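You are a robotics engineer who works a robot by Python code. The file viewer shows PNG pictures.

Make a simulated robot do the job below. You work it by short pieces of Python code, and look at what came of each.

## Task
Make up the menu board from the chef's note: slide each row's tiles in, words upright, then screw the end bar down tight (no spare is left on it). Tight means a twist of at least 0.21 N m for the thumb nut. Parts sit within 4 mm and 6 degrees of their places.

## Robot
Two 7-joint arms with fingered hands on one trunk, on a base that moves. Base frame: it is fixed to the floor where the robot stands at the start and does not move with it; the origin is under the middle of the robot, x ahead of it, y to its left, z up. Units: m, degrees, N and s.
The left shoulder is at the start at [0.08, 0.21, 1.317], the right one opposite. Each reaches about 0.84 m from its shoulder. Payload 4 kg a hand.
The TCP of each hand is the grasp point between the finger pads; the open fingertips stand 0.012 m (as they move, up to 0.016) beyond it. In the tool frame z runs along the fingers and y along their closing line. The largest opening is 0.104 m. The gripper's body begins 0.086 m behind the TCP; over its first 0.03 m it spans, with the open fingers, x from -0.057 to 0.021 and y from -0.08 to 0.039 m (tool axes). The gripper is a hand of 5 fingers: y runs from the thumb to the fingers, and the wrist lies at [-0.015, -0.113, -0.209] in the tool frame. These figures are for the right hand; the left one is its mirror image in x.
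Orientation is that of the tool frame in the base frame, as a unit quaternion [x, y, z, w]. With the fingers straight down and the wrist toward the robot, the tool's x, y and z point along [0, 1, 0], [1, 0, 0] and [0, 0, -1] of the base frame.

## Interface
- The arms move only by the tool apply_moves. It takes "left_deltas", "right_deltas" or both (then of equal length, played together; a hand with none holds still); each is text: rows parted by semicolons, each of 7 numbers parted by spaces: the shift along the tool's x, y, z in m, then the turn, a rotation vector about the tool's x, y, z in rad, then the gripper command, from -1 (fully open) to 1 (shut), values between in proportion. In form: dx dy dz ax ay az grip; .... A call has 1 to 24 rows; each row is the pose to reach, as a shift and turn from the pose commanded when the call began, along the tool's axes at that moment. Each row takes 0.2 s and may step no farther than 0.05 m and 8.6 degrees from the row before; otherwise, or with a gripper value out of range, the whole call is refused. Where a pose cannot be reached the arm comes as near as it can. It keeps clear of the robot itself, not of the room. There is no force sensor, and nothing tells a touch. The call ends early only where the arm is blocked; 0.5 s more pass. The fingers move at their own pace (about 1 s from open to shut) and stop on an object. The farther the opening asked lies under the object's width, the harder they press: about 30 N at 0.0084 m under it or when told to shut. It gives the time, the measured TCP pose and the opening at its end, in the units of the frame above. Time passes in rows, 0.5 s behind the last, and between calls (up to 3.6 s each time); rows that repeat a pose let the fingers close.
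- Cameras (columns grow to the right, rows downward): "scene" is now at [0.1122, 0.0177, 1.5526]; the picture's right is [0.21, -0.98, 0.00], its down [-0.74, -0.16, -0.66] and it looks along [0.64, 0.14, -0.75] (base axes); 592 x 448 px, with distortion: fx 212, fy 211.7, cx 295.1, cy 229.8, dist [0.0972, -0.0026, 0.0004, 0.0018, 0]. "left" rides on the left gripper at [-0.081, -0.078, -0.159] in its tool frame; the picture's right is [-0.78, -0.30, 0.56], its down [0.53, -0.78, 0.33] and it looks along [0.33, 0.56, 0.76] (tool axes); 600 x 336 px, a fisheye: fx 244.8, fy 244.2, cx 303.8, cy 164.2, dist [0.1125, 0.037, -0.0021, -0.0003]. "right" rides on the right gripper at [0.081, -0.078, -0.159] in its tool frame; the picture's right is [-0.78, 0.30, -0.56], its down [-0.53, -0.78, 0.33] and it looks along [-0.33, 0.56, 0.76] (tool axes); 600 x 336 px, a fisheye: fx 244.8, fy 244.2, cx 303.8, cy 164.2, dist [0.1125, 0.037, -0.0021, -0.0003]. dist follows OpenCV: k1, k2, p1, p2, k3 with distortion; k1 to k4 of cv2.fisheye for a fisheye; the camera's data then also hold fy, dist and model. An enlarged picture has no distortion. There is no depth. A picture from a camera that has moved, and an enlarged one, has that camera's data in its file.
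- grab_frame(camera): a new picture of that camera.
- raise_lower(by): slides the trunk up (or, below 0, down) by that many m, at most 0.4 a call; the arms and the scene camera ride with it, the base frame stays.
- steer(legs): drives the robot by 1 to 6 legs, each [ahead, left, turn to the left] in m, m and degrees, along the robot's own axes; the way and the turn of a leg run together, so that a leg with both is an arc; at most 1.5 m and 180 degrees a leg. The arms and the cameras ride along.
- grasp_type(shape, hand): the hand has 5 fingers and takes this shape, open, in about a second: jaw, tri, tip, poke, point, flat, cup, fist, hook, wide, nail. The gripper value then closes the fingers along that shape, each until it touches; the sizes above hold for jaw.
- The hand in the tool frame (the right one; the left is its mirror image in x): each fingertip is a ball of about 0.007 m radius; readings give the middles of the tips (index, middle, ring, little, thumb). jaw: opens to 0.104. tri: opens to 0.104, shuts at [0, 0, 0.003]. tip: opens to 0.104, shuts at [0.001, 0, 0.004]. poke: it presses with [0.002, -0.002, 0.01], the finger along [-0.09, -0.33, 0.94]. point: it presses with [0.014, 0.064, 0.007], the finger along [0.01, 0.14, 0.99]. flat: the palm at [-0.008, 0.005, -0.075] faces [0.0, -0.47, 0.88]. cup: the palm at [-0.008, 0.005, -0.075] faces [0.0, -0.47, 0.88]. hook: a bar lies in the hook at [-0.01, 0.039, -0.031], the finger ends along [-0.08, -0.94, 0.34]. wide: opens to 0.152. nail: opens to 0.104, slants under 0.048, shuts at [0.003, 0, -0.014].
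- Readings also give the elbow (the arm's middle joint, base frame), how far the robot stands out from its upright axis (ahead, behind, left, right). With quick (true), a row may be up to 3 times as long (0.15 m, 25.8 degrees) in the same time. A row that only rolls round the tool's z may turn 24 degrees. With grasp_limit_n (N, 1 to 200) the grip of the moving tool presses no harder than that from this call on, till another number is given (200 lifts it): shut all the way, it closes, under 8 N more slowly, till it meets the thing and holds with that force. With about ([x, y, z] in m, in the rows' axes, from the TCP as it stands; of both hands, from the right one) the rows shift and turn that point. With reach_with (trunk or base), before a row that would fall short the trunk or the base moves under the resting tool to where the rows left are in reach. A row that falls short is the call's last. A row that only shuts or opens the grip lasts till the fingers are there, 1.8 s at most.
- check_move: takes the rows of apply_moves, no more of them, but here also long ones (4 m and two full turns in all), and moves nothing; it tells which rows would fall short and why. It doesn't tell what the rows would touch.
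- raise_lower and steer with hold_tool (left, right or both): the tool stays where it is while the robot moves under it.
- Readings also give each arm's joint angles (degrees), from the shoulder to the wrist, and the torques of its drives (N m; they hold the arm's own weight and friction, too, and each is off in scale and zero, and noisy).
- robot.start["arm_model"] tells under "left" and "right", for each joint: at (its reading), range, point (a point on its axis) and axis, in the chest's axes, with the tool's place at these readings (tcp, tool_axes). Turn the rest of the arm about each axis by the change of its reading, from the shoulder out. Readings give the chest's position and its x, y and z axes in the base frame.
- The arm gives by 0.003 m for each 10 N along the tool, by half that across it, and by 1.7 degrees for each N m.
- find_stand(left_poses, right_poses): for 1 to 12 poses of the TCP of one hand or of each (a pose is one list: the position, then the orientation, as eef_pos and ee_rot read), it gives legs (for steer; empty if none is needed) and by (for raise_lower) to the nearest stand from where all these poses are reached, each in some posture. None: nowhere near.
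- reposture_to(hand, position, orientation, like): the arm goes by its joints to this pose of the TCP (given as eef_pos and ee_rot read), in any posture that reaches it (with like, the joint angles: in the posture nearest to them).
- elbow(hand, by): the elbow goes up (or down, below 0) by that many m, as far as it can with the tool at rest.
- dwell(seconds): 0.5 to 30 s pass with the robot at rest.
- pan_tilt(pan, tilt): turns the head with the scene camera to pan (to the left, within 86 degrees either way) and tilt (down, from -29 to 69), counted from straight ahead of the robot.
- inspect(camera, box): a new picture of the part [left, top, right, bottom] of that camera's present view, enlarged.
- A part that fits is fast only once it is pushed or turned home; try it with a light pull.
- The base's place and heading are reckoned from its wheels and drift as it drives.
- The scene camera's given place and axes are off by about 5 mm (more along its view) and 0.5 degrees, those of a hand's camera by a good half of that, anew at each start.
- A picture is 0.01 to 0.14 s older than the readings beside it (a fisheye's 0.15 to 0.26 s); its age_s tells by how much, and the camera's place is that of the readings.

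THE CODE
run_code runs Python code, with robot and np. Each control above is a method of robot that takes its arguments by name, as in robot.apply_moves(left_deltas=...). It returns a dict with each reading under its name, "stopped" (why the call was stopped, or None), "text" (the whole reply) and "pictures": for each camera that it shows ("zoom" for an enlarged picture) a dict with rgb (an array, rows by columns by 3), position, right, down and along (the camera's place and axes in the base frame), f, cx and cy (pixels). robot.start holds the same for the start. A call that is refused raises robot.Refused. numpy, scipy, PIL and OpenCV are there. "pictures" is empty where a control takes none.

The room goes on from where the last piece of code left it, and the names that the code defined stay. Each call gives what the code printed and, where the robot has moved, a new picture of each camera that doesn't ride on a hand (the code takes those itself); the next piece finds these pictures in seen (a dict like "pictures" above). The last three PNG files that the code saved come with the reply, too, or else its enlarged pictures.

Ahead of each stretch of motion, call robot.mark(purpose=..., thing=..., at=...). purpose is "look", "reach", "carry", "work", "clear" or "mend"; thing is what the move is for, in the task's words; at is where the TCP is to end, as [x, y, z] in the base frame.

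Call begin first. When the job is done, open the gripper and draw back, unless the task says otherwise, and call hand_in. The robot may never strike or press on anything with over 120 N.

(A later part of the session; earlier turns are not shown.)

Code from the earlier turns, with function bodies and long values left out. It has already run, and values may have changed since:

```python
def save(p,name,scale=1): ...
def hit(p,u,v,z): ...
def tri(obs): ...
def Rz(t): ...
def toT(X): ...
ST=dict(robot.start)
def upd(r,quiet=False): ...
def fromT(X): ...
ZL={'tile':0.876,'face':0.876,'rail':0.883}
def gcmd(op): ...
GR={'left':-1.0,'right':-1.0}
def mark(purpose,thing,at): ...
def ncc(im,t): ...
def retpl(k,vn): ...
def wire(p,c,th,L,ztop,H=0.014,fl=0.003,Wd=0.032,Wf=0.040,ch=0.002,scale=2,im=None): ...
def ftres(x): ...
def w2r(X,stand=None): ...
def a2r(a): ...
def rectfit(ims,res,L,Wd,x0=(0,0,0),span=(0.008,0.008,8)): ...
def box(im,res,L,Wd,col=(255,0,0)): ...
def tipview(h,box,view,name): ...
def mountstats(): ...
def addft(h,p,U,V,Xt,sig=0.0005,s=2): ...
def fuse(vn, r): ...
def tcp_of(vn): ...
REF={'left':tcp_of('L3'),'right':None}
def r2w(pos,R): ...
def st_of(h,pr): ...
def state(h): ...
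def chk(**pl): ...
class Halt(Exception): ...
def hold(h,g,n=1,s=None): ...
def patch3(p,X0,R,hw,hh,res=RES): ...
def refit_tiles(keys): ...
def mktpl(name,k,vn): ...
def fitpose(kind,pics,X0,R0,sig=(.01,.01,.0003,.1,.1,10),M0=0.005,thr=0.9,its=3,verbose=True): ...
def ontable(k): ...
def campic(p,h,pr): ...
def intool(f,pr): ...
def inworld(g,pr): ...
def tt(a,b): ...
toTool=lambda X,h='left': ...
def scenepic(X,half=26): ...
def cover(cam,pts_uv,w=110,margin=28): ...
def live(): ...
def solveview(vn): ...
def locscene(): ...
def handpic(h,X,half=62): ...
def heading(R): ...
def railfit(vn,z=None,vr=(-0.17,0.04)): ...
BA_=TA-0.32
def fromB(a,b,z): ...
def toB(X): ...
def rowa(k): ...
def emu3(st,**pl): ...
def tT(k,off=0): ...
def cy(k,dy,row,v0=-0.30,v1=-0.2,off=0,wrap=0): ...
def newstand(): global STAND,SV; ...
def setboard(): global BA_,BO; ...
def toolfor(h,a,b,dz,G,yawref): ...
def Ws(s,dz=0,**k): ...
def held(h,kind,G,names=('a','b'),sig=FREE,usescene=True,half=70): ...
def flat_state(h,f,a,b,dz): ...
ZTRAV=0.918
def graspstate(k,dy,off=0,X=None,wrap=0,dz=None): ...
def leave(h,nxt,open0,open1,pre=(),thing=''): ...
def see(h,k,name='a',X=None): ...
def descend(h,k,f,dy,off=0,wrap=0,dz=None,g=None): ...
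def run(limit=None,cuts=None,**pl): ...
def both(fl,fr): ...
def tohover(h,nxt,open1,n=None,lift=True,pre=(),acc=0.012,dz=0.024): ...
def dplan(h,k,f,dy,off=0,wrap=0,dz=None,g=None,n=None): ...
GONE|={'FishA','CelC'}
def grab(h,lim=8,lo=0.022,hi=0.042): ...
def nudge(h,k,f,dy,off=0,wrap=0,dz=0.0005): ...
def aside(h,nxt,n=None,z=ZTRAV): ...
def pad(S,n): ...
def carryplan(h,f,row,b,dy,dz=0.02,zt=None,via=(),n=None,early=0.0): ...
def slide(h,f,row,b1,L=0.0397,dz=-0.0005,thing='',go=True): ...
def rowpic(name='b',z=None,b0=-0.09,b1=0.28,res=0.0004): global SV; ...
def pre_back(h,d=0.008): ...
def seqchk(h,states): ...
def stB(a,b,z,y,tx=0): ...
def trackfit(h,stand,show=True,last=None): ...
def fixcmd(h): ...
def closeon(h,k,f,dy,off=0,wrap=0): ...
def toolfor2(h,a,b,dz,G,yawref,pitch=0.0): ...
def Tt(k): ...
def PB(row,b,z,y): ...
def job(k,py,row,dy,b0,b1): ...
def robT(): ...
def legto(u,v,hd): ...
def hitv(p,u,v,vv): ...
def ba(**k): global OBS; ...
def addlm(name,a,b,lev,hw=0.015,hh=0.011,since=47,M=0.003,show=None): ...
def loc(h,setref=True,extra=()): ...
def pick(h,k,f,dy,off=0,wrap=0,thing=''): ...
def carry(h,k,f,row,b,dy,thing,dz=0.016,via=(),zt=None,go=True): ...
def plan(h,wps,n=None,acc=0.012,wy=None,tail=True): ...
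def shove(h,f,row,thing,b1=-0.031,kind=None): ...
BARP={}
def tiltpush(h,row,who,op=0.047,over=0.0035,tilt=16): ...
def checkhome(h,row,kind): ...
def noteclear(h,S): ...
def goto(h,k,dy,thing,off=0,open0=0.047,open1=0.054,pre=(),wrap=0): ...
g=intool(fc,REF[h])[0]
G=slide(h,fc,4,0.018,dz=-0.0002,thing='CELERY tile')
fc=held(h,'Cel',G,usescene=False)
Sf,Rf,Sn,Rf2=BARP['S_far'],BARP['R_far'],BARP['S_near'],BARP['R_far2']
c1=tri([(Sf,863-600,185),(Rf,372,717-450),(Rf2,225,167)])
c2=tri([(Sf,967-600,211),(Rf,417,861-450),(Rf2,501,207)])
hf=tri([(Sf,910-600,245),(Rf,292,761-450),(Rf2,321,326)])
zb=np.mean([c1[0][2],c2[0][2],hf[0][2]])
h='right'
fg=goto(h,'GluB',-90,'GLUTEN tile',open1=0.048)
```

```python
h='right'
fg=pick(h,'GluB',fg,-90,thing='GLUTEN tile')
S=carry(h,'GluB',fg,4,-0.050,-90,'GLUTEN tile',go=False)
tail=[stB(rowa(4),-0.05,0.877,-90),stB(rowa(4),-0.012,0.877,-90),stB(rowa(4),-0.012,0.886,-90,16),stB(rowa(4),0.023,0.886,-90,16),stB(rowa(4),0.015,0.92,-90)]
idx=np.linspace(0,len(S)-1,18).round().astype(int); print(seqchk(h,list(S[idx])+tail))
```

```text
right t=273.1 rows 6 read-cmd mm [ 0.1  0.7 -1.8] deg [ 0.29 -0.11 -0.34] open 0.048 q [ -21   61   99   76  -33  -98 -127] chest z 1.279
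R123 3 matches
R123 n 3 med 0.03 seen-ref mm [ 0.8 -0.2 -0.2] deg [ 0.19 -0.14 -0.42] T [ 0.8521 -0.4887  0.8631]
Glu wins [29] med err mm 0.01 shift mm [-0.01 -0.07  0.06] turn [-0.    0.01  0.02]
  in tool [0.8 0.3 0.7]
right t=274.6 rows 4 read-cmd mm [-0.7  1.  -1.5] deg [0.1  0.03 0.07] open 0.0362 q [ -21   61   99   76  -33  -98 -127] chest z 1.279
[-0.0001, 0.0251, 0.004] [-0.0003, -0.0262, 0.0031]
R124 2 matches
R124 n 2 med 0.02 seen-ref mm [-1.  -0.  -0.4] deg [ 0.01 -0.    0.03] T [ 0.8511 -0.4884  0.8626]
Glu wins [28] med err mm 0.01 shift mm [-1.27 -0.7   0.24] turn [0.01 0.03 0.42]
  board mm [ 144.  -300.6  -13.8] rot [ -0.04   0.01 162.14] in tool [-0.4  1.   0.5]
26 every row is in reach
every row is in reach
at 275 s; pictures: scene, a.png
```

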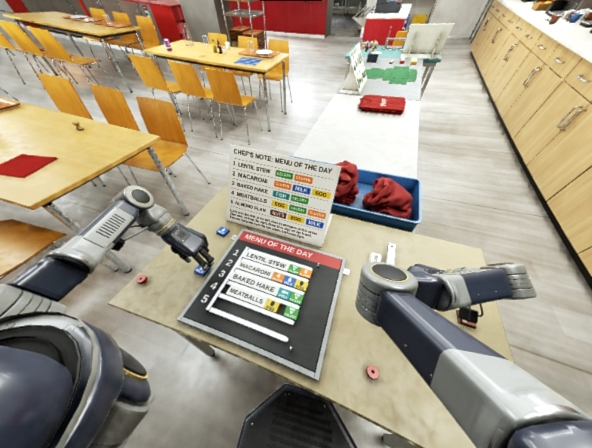

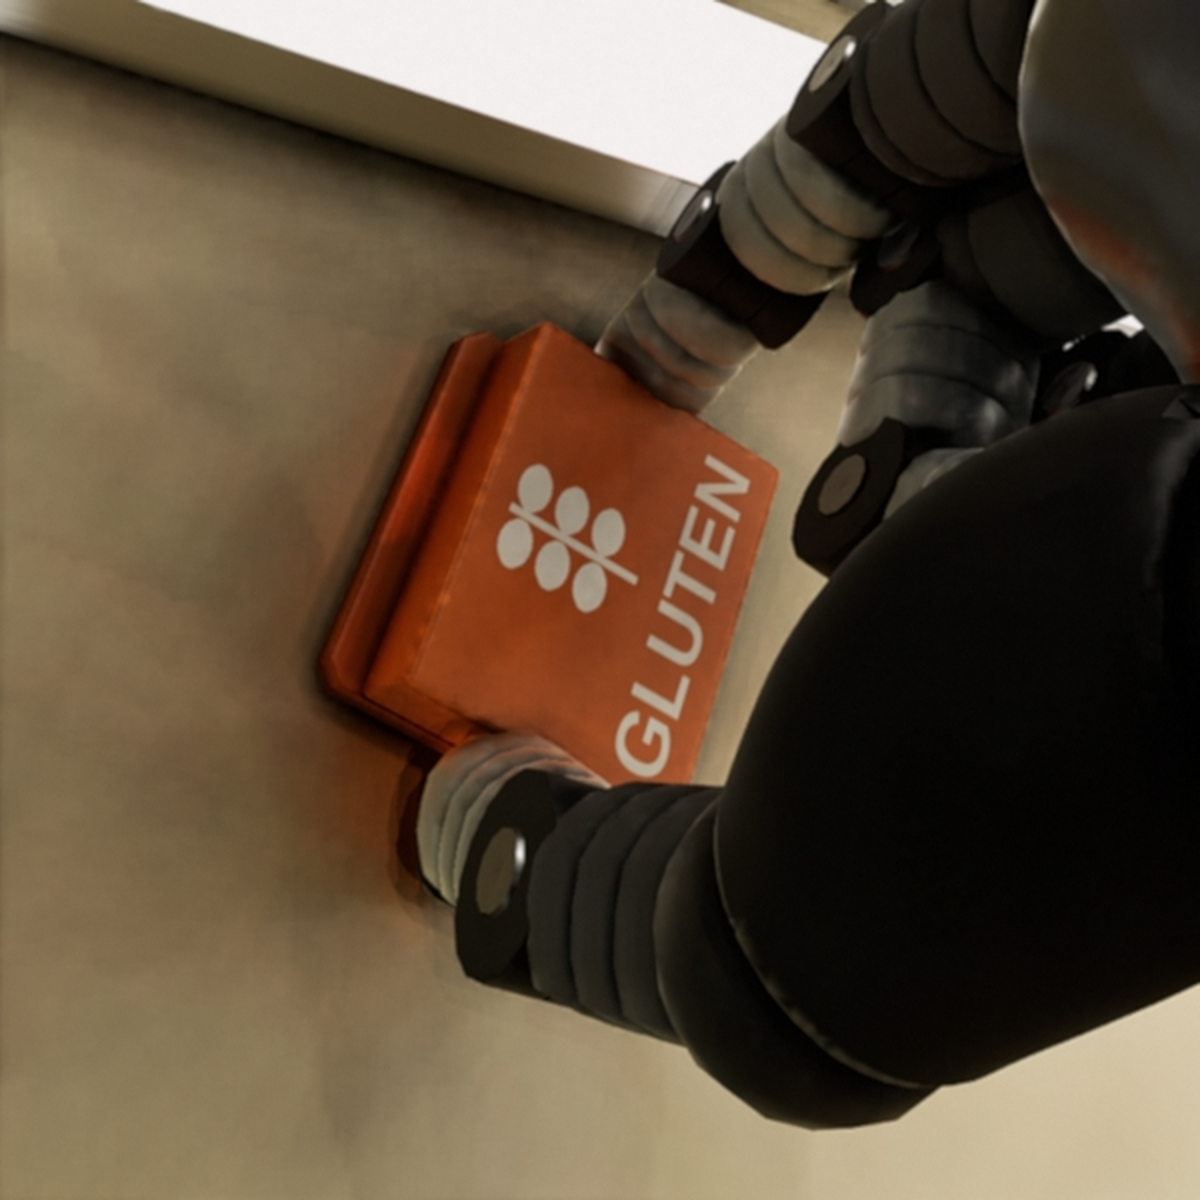

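```python
fg=carry('right','GluB',fg,4,-0.050,-90,'GLUTEN tile')
```

```text
26 every row is in reach
right t=281.2 rows 26 read-cmd mm [-0.4  1.9 -1.8] deg [-0.   -0.12 -0.03] open 0.0361 q [ -90   77  111   72 -118  -84  122] chest z 1.2783
R125 10 matches
R125 n 10 med 0.10 seen-ref mm [-1.4  1.6  0.8] deg [ 0.35 -0.01  0.02] T [ 0.6637 -0.2334  0.8941]
Glu wins [29] med err mm 0.01 shift mm [0.3  0.19 0.18] turn [ 0.21 -0.93 -1.51]
  board mm [-46.6 -47.8  17. ] rot [ 0.2  -0.95 -1.16] in tool [-0.1  0.8  0.8]
0.0361
at 281 s; pictures: scene, a.png, b.png
```

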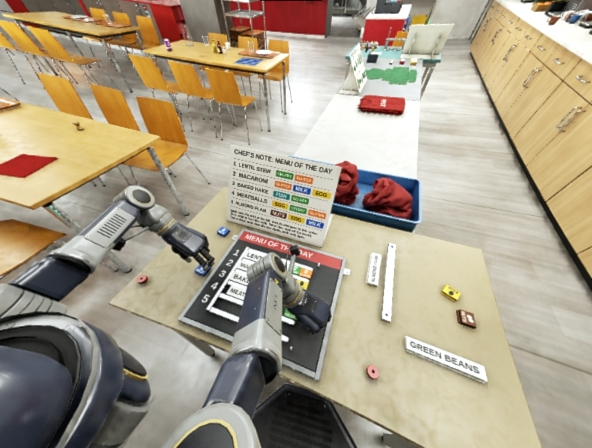

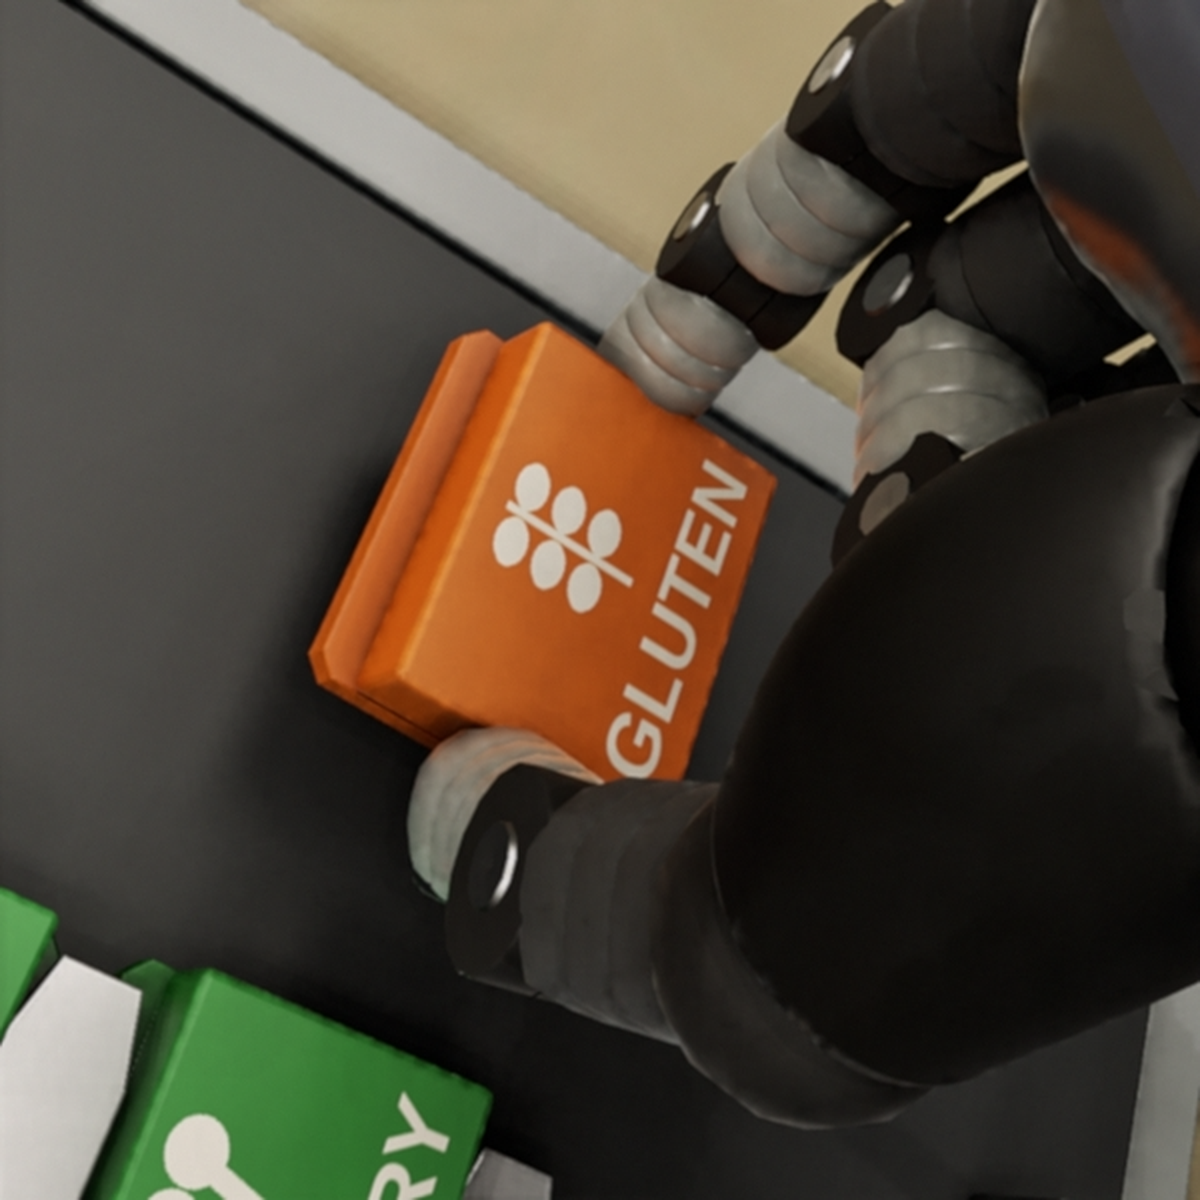

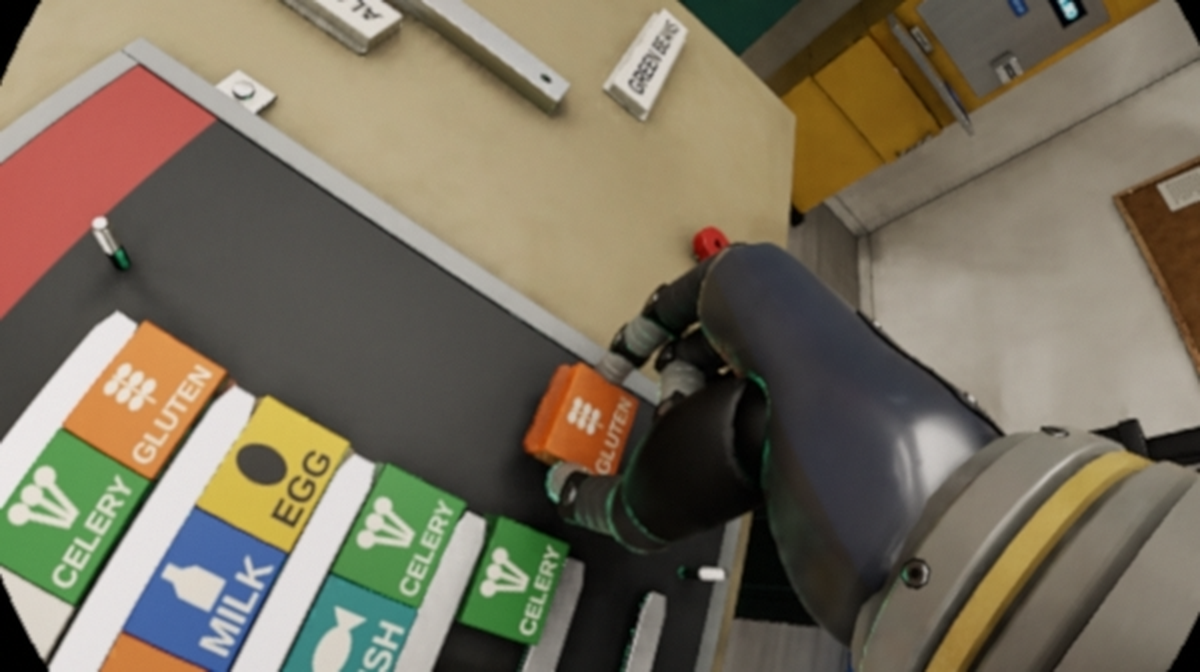

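```python
h='right'
G=slide(h,fg,4,-0.012,dz=-0.0002,thing='GLUTEN tile')
fg=held(h,'Glu',G,usescene=False,names=('c',)); print(ST['right_opening'],ST['right_joint torques'])
d=toB(fg[0]); assert d[1]>-0.0155 and abs(d[0]-rowa(4))<0.002 and d[2]<ZL['top']+0.0012
S=tiltpush(h,4,'fingers'); t=chk(right=S); print(len(S),t); assert 'every' in t
mark('work','row 4 tiles',S[-1][:3]); run(right=S); print(ST['right_joint torques'],ST['right_fingertips'][0])
checkhome(h,4,'Glu')
```

```text
9 every row is in reach
right t=283.1 rows 9 read-cmd mm [ 1.6 -0.8 -0.9] deg [-0.34  0.04 -0.26] open 0.0358 q [ -87   76  111   61 -118  -86  127] chest z 1.2757
R126 6 matches
R126 n 6 med 0.07 seen-ref mm [ 0.1 -0.6 -0.3] deg [-0.46  0.17 -0.25] T [ 0.6643 -0.1981  0.8766]
Glu wins [29] med err mm 0.01 shift mm [-0.72 -0.12  0.3 ] turn [-0.36  0.65  2.03]
  board mm [-46.8 -12.7  -0.2] rot [ 0.01 -0.06  1.58] in tool [-0.9  0.9  0.5]
0.0358 [0.8, 13.65, -3.02, -0.32, -0.38, -0.1, -0.03]
13 every row is in reach
right t=286.8 rows 13 read-cmd mm [ 2.6 -0.4 -1.2] deg [ 0.17 -0.21  0.34] open 0.0476 q [ -89   81  113   72 -108  -75  120] chest z 1.2822
[0.35, 13.4, -3.4, -1.63, 0.0, -0.07, 0.0] [0.0009, 0.031, 0.0038]
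R127 12 matches
R127 n 12 med 0.09 seen-ref mm [ 0.5 -0.8 -1. ] deg [ 0.22 -0.08  0.28] T [ 0.6647 -0.1643  0.8853]
Glu wins [29] med err mm 0.03 shift mm [-0.01  0.22 -0.17] turn [ 0.   -0.01  0.28]
last tile centre [-46.   18.2 876.2] trailing face -1.6
at 287 s; pictures: scene, c.png, a.png, b.png
```

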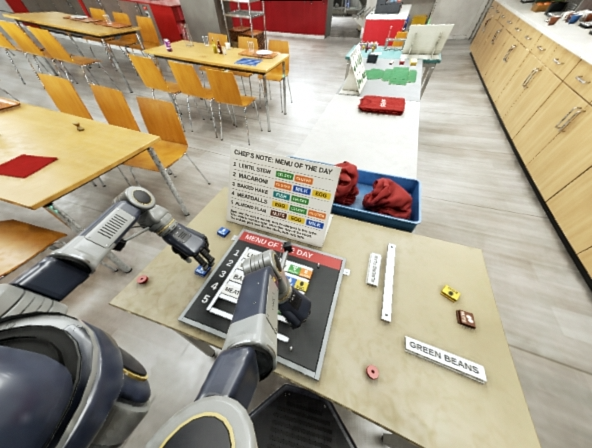

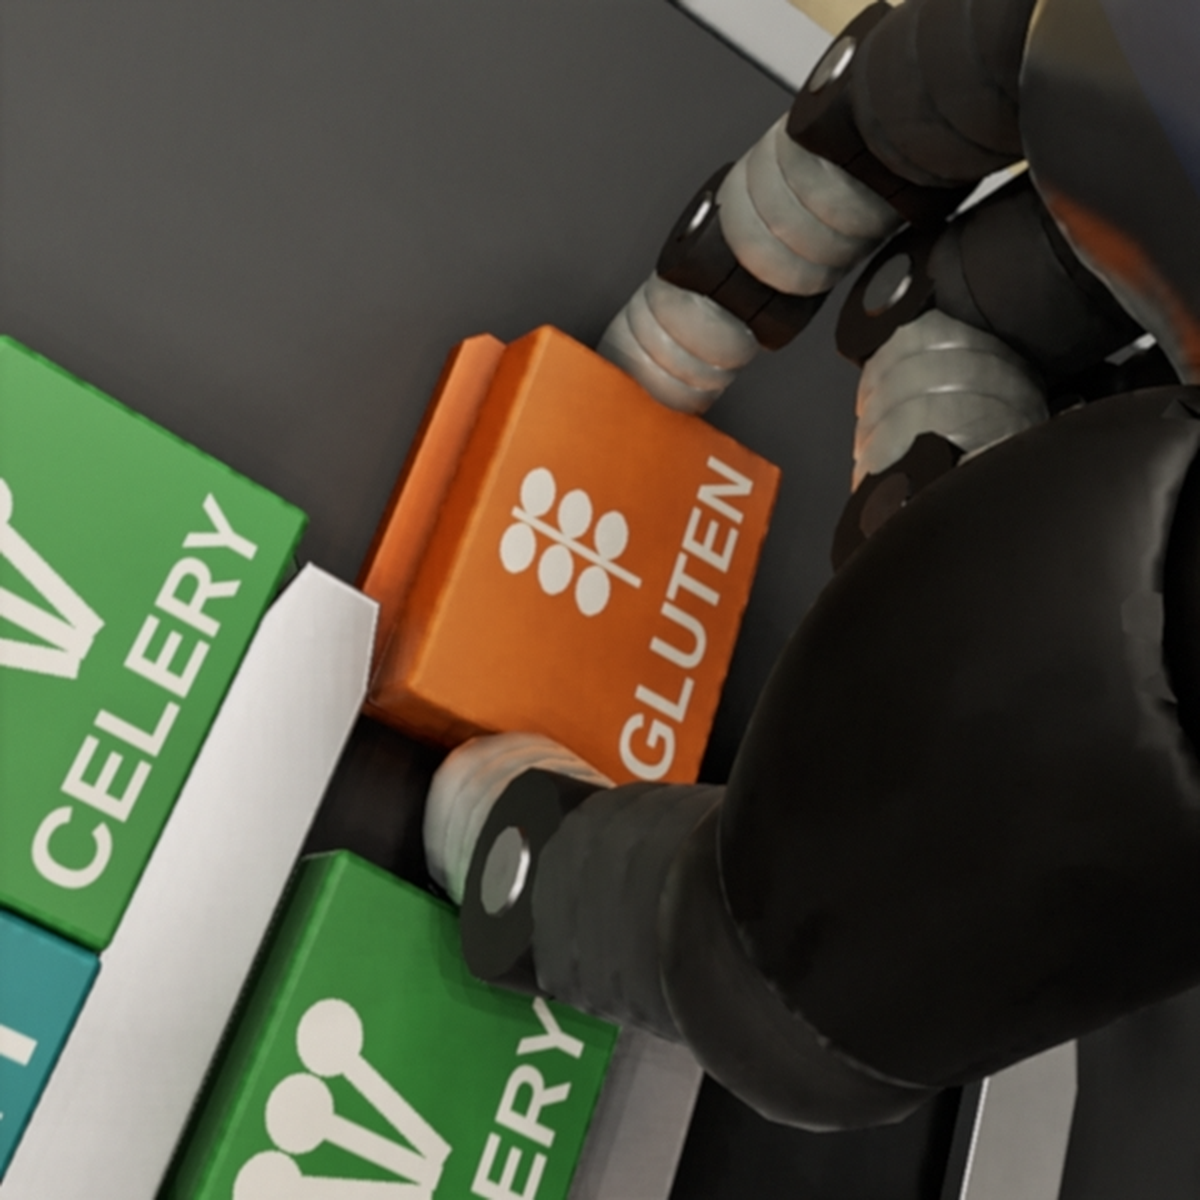

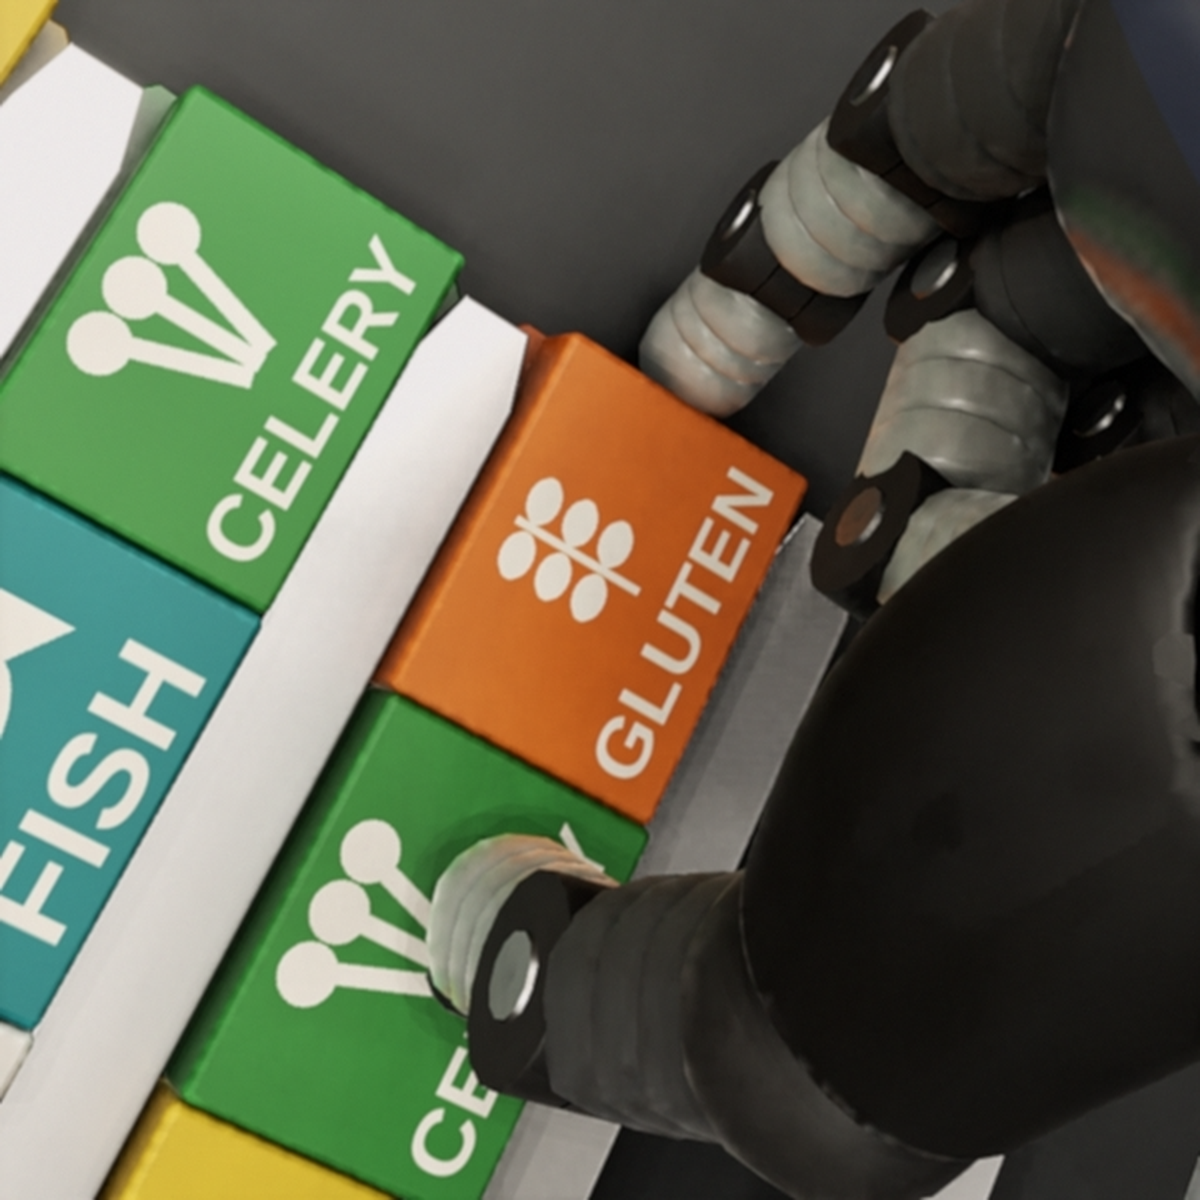

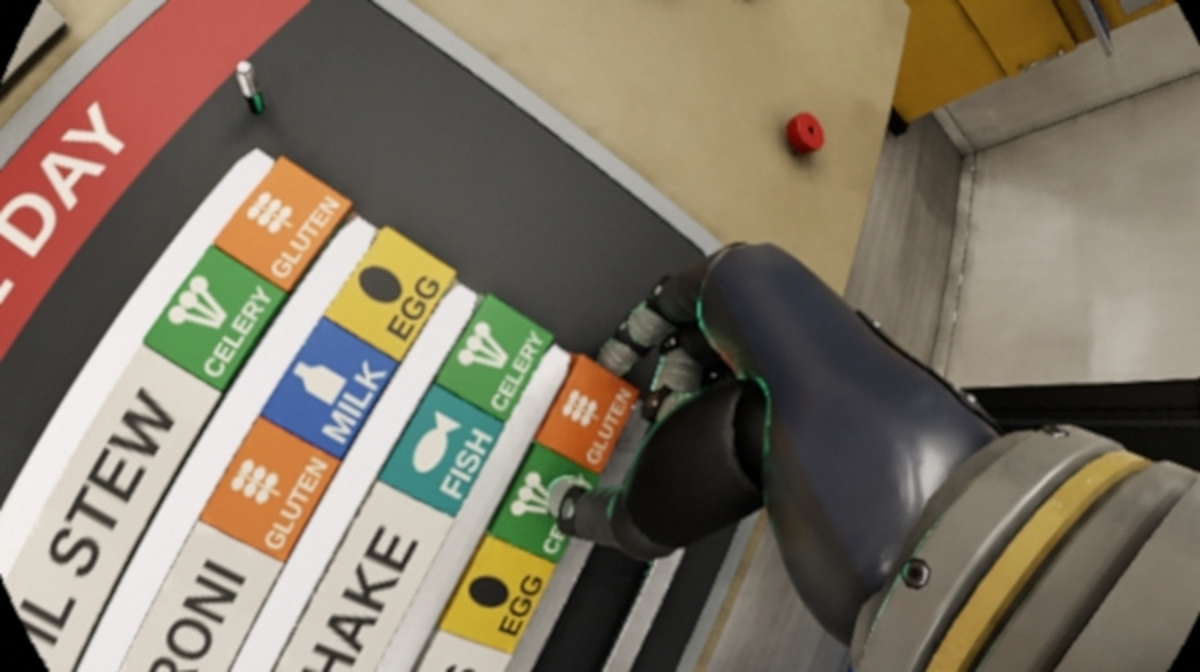

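```python
h='right'
for nm,b in (('r0',0.018),('r2',0.0577),('r3',0.0974),('r4',0.15),('r5',0.2)): addlm(nm,rowa(2),b,'top',since=110)
REF[h]=(REF[h][0],fixcmd(h)[1])
nxt=graspstate('Flan',0,0.003); nxt[:3]+=fromT([0,0.003,0])
s=state(h); up=s.copy(); up[:3]+=Rz(np.radians(BA_))@np.array([0,-0.02,0]); up[2]=ZTRAV; up[4:6]=0; up[3]+=6; hv=nxt.copy(); hv[2]=ZTRAV; hv[3]-=4
S=plan(h,pre_back(h)+[Ws(up,r=0.03,v=0.03),Ws(hv,r=0.03),Ws(nxt,0.035)]); t=chk(right=S); print(len(S),t,noteclear(h,S)); assert 'every' in t
mark('reach','ALMOND FLAN tile',nxt[:3]); run(cuts=[0,max(1,len(S)-24),len(S)] if len(S)>24 else None,right=S)
r=upd(robot.grasp_type(shape='tri',hand='right')); GR['right']=-1.0
ff=see(h,'Flan'); save(robot.grab_frame(camera=h)['pictures'][h],'b.png',2)
```

```text
r0 R115 1 of 6 spread mm [0. 0.]
r2 R125 1 of 7 spread mm [0. 0.]
r3 R114 2 of 6 spread mm [0.03 0.05]
r4 R110 3 of 7 spread mm [0.02 0.05]
r5 R115 5 of 7 spread mm [0.04 0.04]
30 every row is in reach 0.125
right t=294.8 rows 30 read-cmd mm [ 0.6  0.4 -0.9] deg [-0.1   0.04 -0.23] open 0.0472 q [ -12   48   42   56    6 -102  -98] chest z 1.2783
R128 8 matches
R128 n 8 med 0.10 seen-ref mm [ 0.5  0.4 -0.4] deg [-0.21  0.1  -0.26] T [ 0.9161 -0.3815  0.8972]
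Flan wins [82] med err mm 0.03 shift mm [-0.16  0.18 -0.36] turn [ 0.03 -0.02 -0.02]
  in tool [ 3.9 -3.3 35.3]
at 296 s; pictures: scene, a.png, b.png
```

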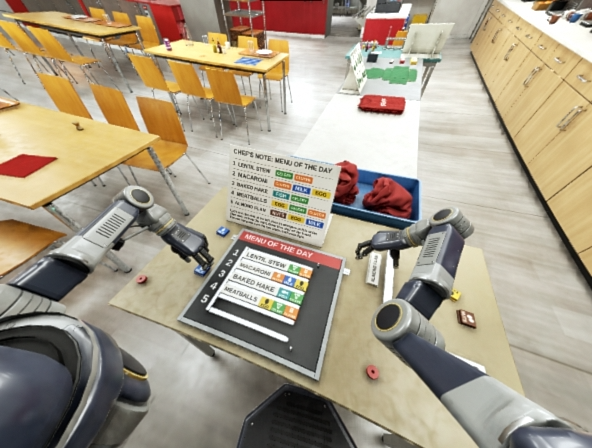

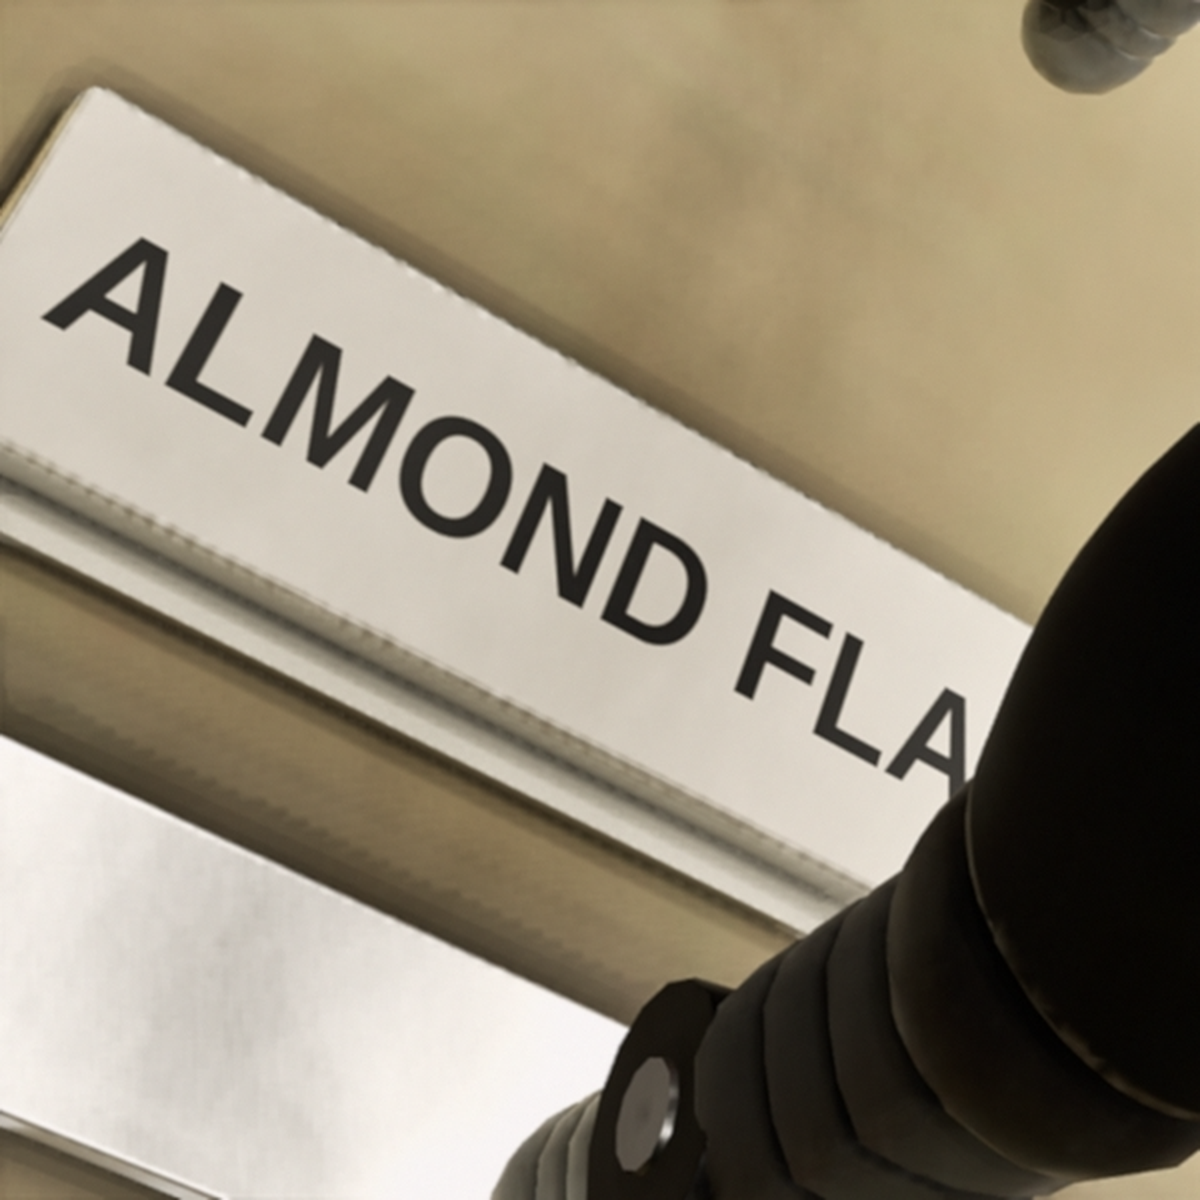

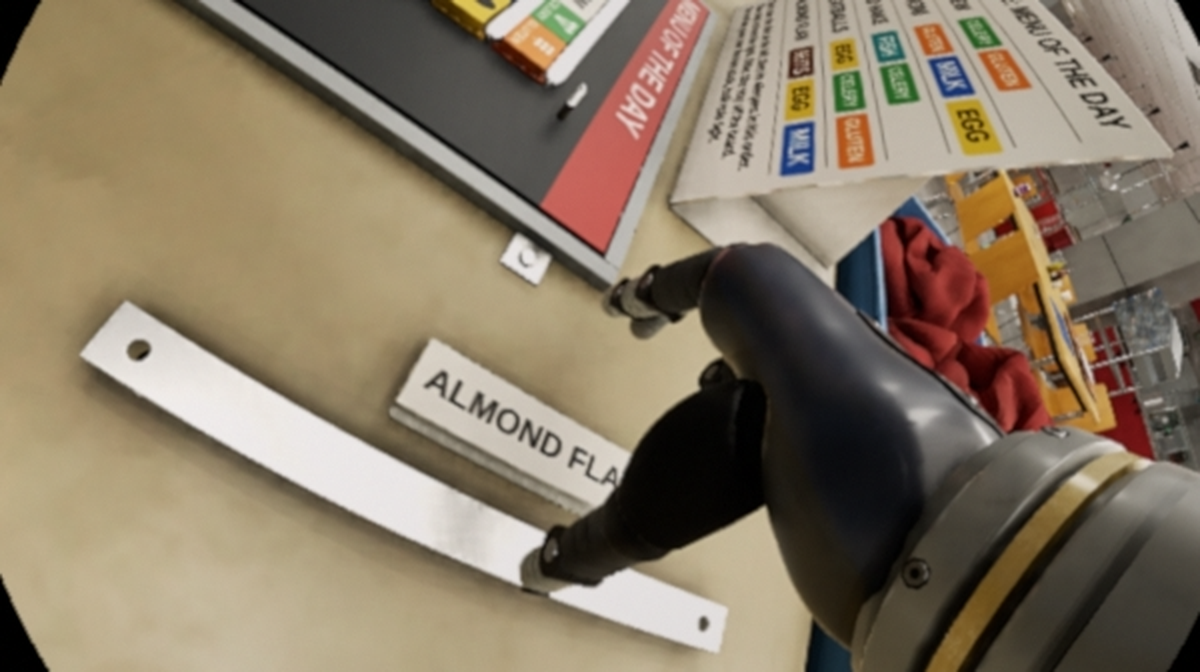

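```python
h='right'
g0=graspstate('Flan',0,0.003,ff,dz=0.0012); g0[:3]+=fromT([0,0.003,0])
upz=lambda s,z=ZTRAV: np.r_[s[:2],z,s[3:]]
a,b=upz(g0),stB(rowa(5),-0.076,ZTRAV,0)
print(seqchk(h,[g0]+[a+(b-a)*k for k in np.linspace(0,1,8)]+[stB(rowa(5),-0.076,0.878,0),stB(rowa(5),-0.04,0.878,0),stB(rowa(5),-0.04,ZTRAV,0)]))
s0=state(h); hv=g0.copy(); hv[2]+=0.018; hv[6]=gcmd(0.042)
S=np.array([np.r_[(s0+(hv-s0)*k)[:6],gcmd(0.042)] for k in (0.15,0.45,0.75,0.95,0.99,1)])
mark('reach','ALMOND FLAN tile',g0[:3]); run(right=S)
ff=see(h,'Flan','a',ff); print(ST['right_fingertips'])
```

```text
every row is in reach
right t=297.7 rows 6 read-cmd mm [-0.9 -0.1  0.3] deg [ 0.28 -0.11 -0.02] open 0.0423 q [ -11   47   42   54    7 -100 -100] chest z 1.2783
R129 7 matches
R129 n 7 med 0.12 seen-ref mm [-0.1  0.2  0.3] deg [ 0.18 -0.07  0.05] T [ 0.9153 -0.3817  0.8818]
Flan wins [73] med err mm 0.03 shift mm [ 0.02  0.12 -0.16] turn [ 0.02 -0.01 -0.03]
  in tool [ 3.1 -3.2 20. ]
[[0.009, 0.0284, 0.0043], [-0.0097, 0.0287, 0.0033], [-0.0253, -0.0069, -0.0548], [-0.0358, -0.008, -0.0619], [-0.0006, -0.0281, 0.0023]]
at 298 s; pictures: scene, a.png
```

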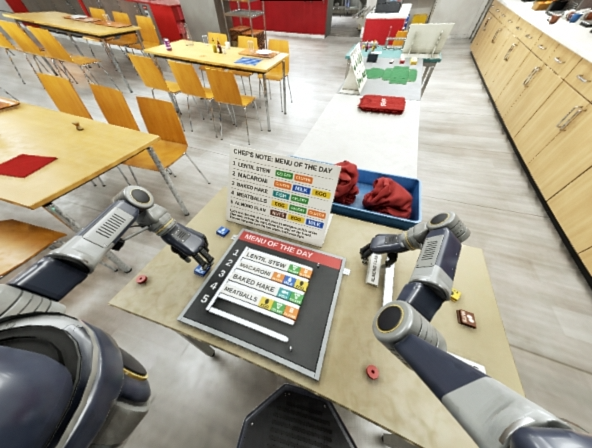

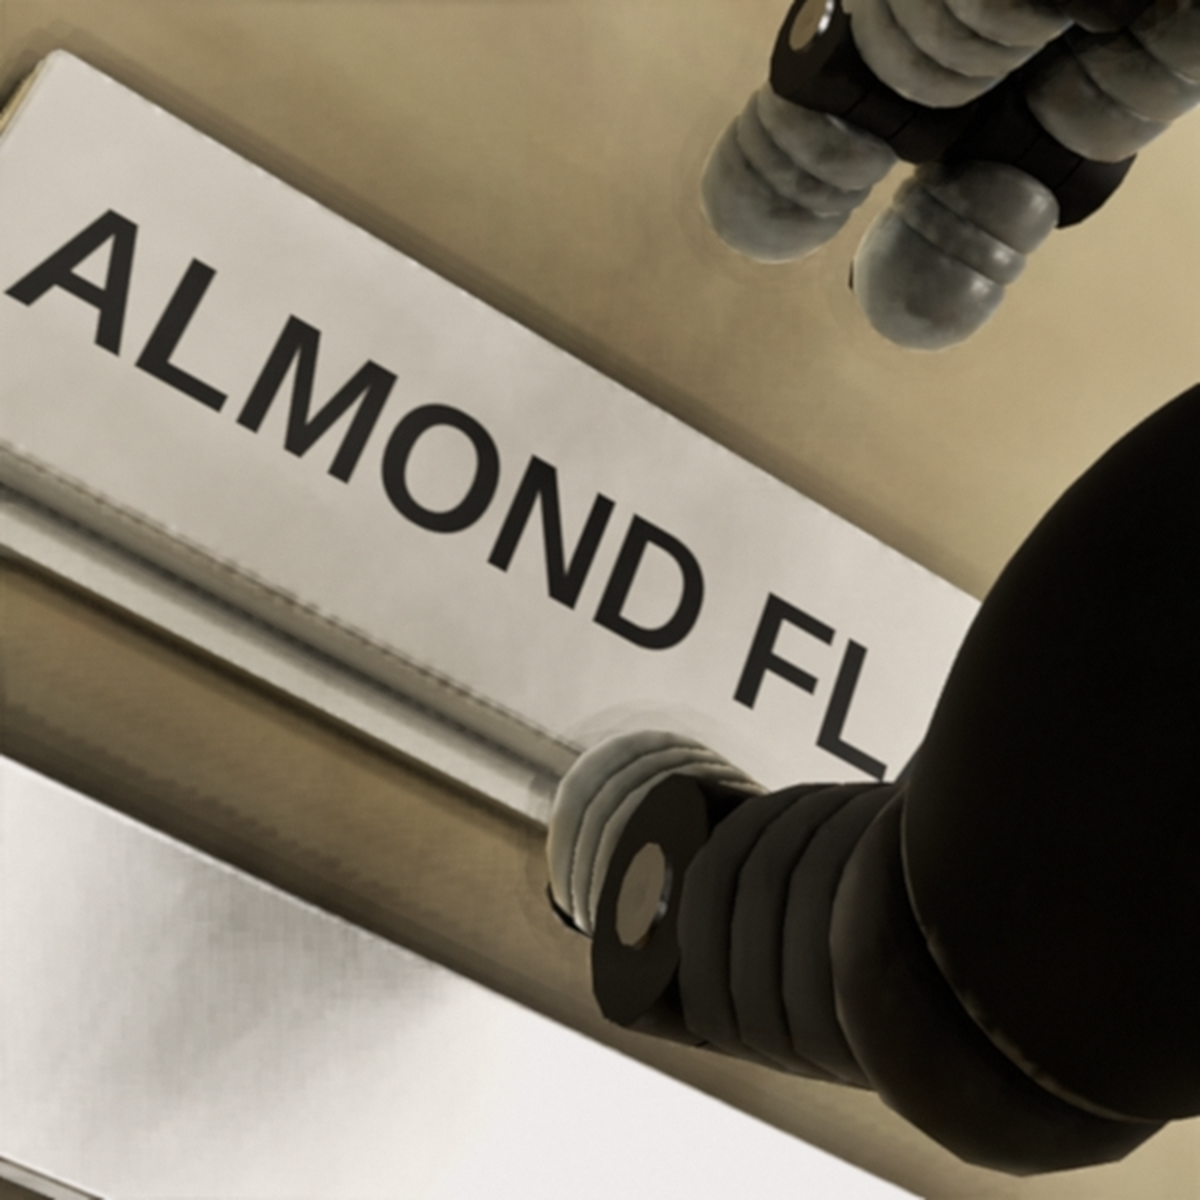

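```python
h='right'
g=intool(ff,REF[h])[0]; s=state(h); s[:3]+=REF[h][1]@(g-np.array([0.003,-0.0022,0.0013])); s[4:6]=0
S=plan(h,[Ws(s,0.012,r=0.004,v=0.007),Ws(s,v=0.005)],acc=0.008)
mark('reach','ALMOND FLAN tile',s[:3]); run(right=S)
ff=see(h,'Flan','a',ff); print(ST['right_fingertips'],ST['right_joint torques'])
```

```text
right t=299.0 rows 6 read-cmd mm [ 0.8 -1.  -0.7] deg [ 0.1  -0.11 -0.02] open 0.0426 q [ -10   46   42   51    7  -97 -101] chest z 1.2783
R130 5 matches
R130 n 5 med 0.07 seen-ref mm [-0.1 -0.5  0.5] deg [ 0.01 -0.1   0.12] T [ 0.915  -0.3831  0.8636]
Flan wins [63] med err mm 0.03 shift mm [ 0.07 -0.09  0.11] turn [ 0.02 -0.02 -0.02]
  in tool [ 2.7 -1.7  1.7]
[[0.009, 0.0284, 0.0043], [-0.0086, 0.0284, 0.0043], [-0.0246, -0.0075, -0.056], [-0.0369, -0.0083, -0.0611], [0.0002, -0.0292, 0.0034]] [0.6, 14.65, -0.51, 4.16, 0.98, -0.17, 0.04]
at 299 s; pictures: scene, a.png
```

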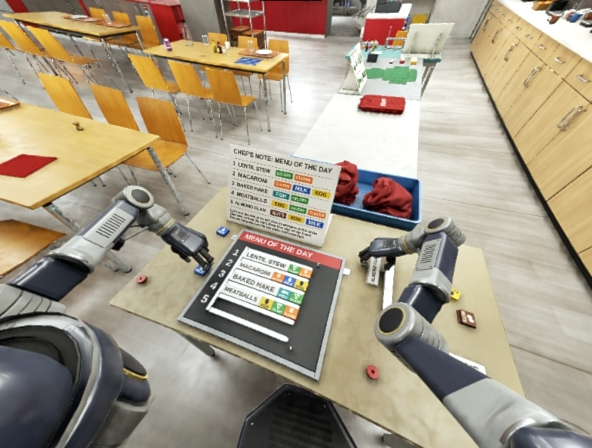

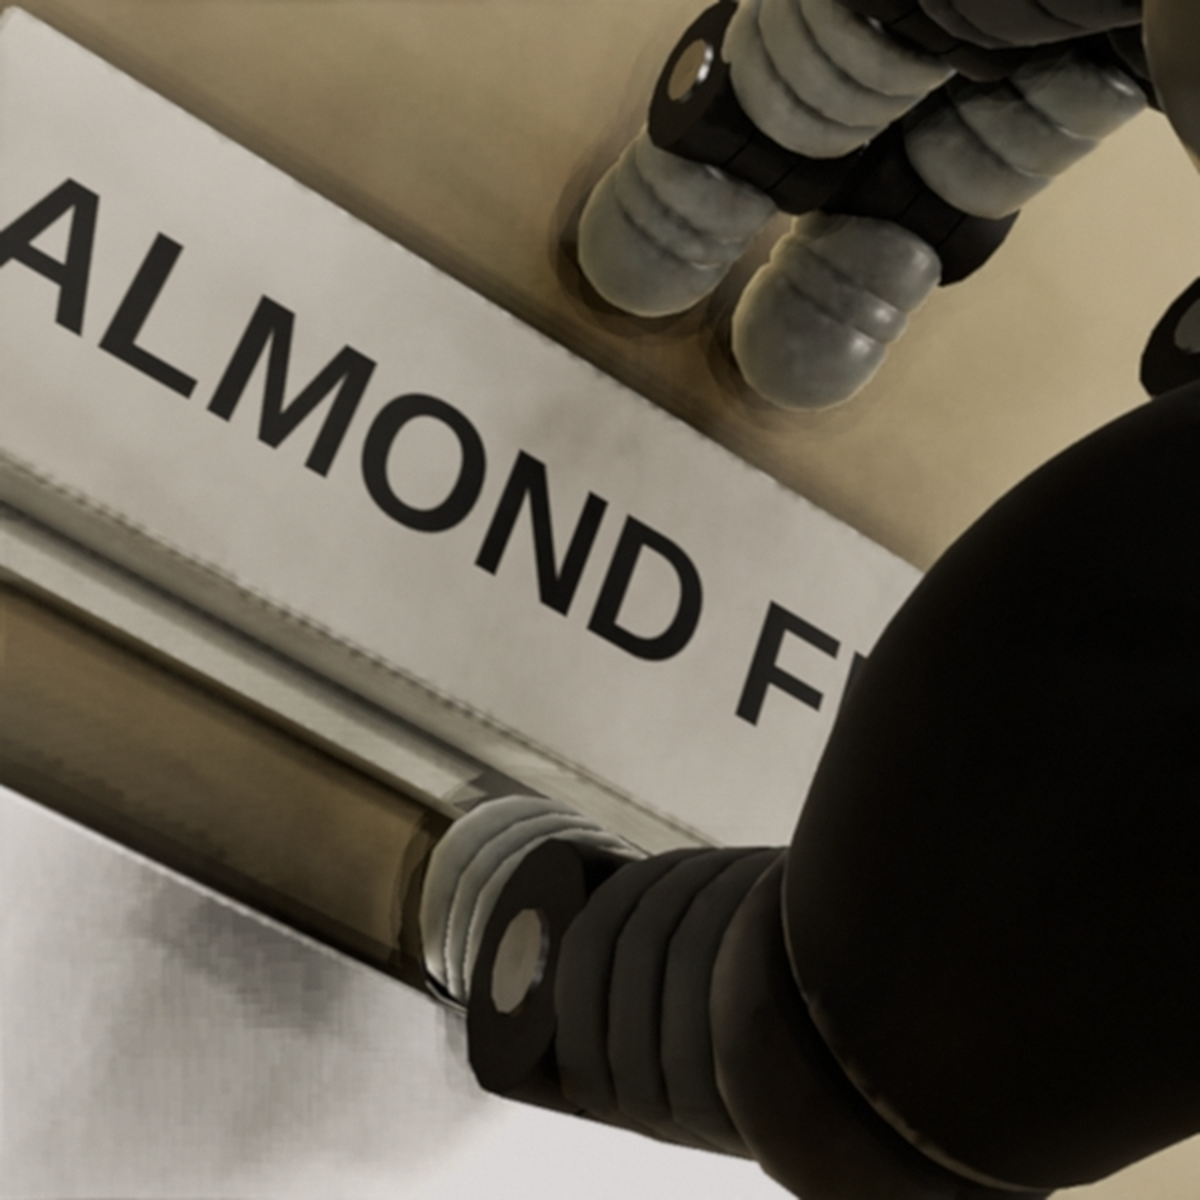

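```python
h='right'
s=state(h); s[2]-=0.0007; GONE.add('Flan')
run(limit=8,right=hold(h,1.0,4,s=s)); print(ST['right_fingertips'])
ff=held(h,'Flan',intool(ff,REF[h]),usescene=False)
S=carry(h,'Flan',ff,5,-0.075,0,'ALMOND FLAN tile',dz=0.012,zt=0.921,go=False)
print(np.array([np.r_[toB(s[:3])*1e3,s[3]-BA_] for s in S]).round(0))
```

```text
right t=300.7 rows 4 read-cmd mm [ 0.6 -0.5 -0.8] deg [ 0.08 -0.01 -0.13] open 0.0293 q [ -10   46   42   51    7  -97 -101] chest z 1.2783
[[0.0087, 0.0206, 0.0042], [-0.0097, 0.0205, 0.0033], [-0.0254, -0.0071, -0.0624], [-0.036, -0.0062, -0.0679], [0.0, -0.0229, 0.004]]
R131 4 matches
R131 n 4 med 0.02 seen-ref mm [ 0.4 -1.1  0.5] deg [ 0.01 -0.03 -0.05] T [ 0.915  -0.3843  0.8635]
Flan wins [67] med err mm 0.02 shift mm [1.89 0.53 0.37] turn [ 0.2 -0.2  0.6]
  board mm [ 202.4 -196.5  -13.5] rot [ 0.39 -0.05 90.36] in tool [3.2 0.2 0.7]
18 every row is in reach
[[ 206. -197.  872.   90.]
 [ 206. -197.  894.   90.]
 [ 195. -193.  919.   87.]
 [ 176. -185.  921.   81.]
 [ 150. -174.  921.   73.]
 [ 122. -164.  921.   65.]
 [  95. -153.  921.   56.]
 [  68. -142.  921.   48.]
 [  41. -131.  921.   40.]
 [  13. -120.  921.   32.]
 [ -14. -109.  921.   23.]
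 [ -41.  -99.  921.   15.]
 [ -66.  -89.  921.    8.]
 [ -85.  -81.  917.    2.]
 [ -92.  -78.  898.   -0.]
 [ -92.  -78.  891.   -0.]
 [ -92.  -78.  890.   -0.]
 [ -92.  -78.  890.   -0.]]
at 301 s; pictures: scene, a.png
```

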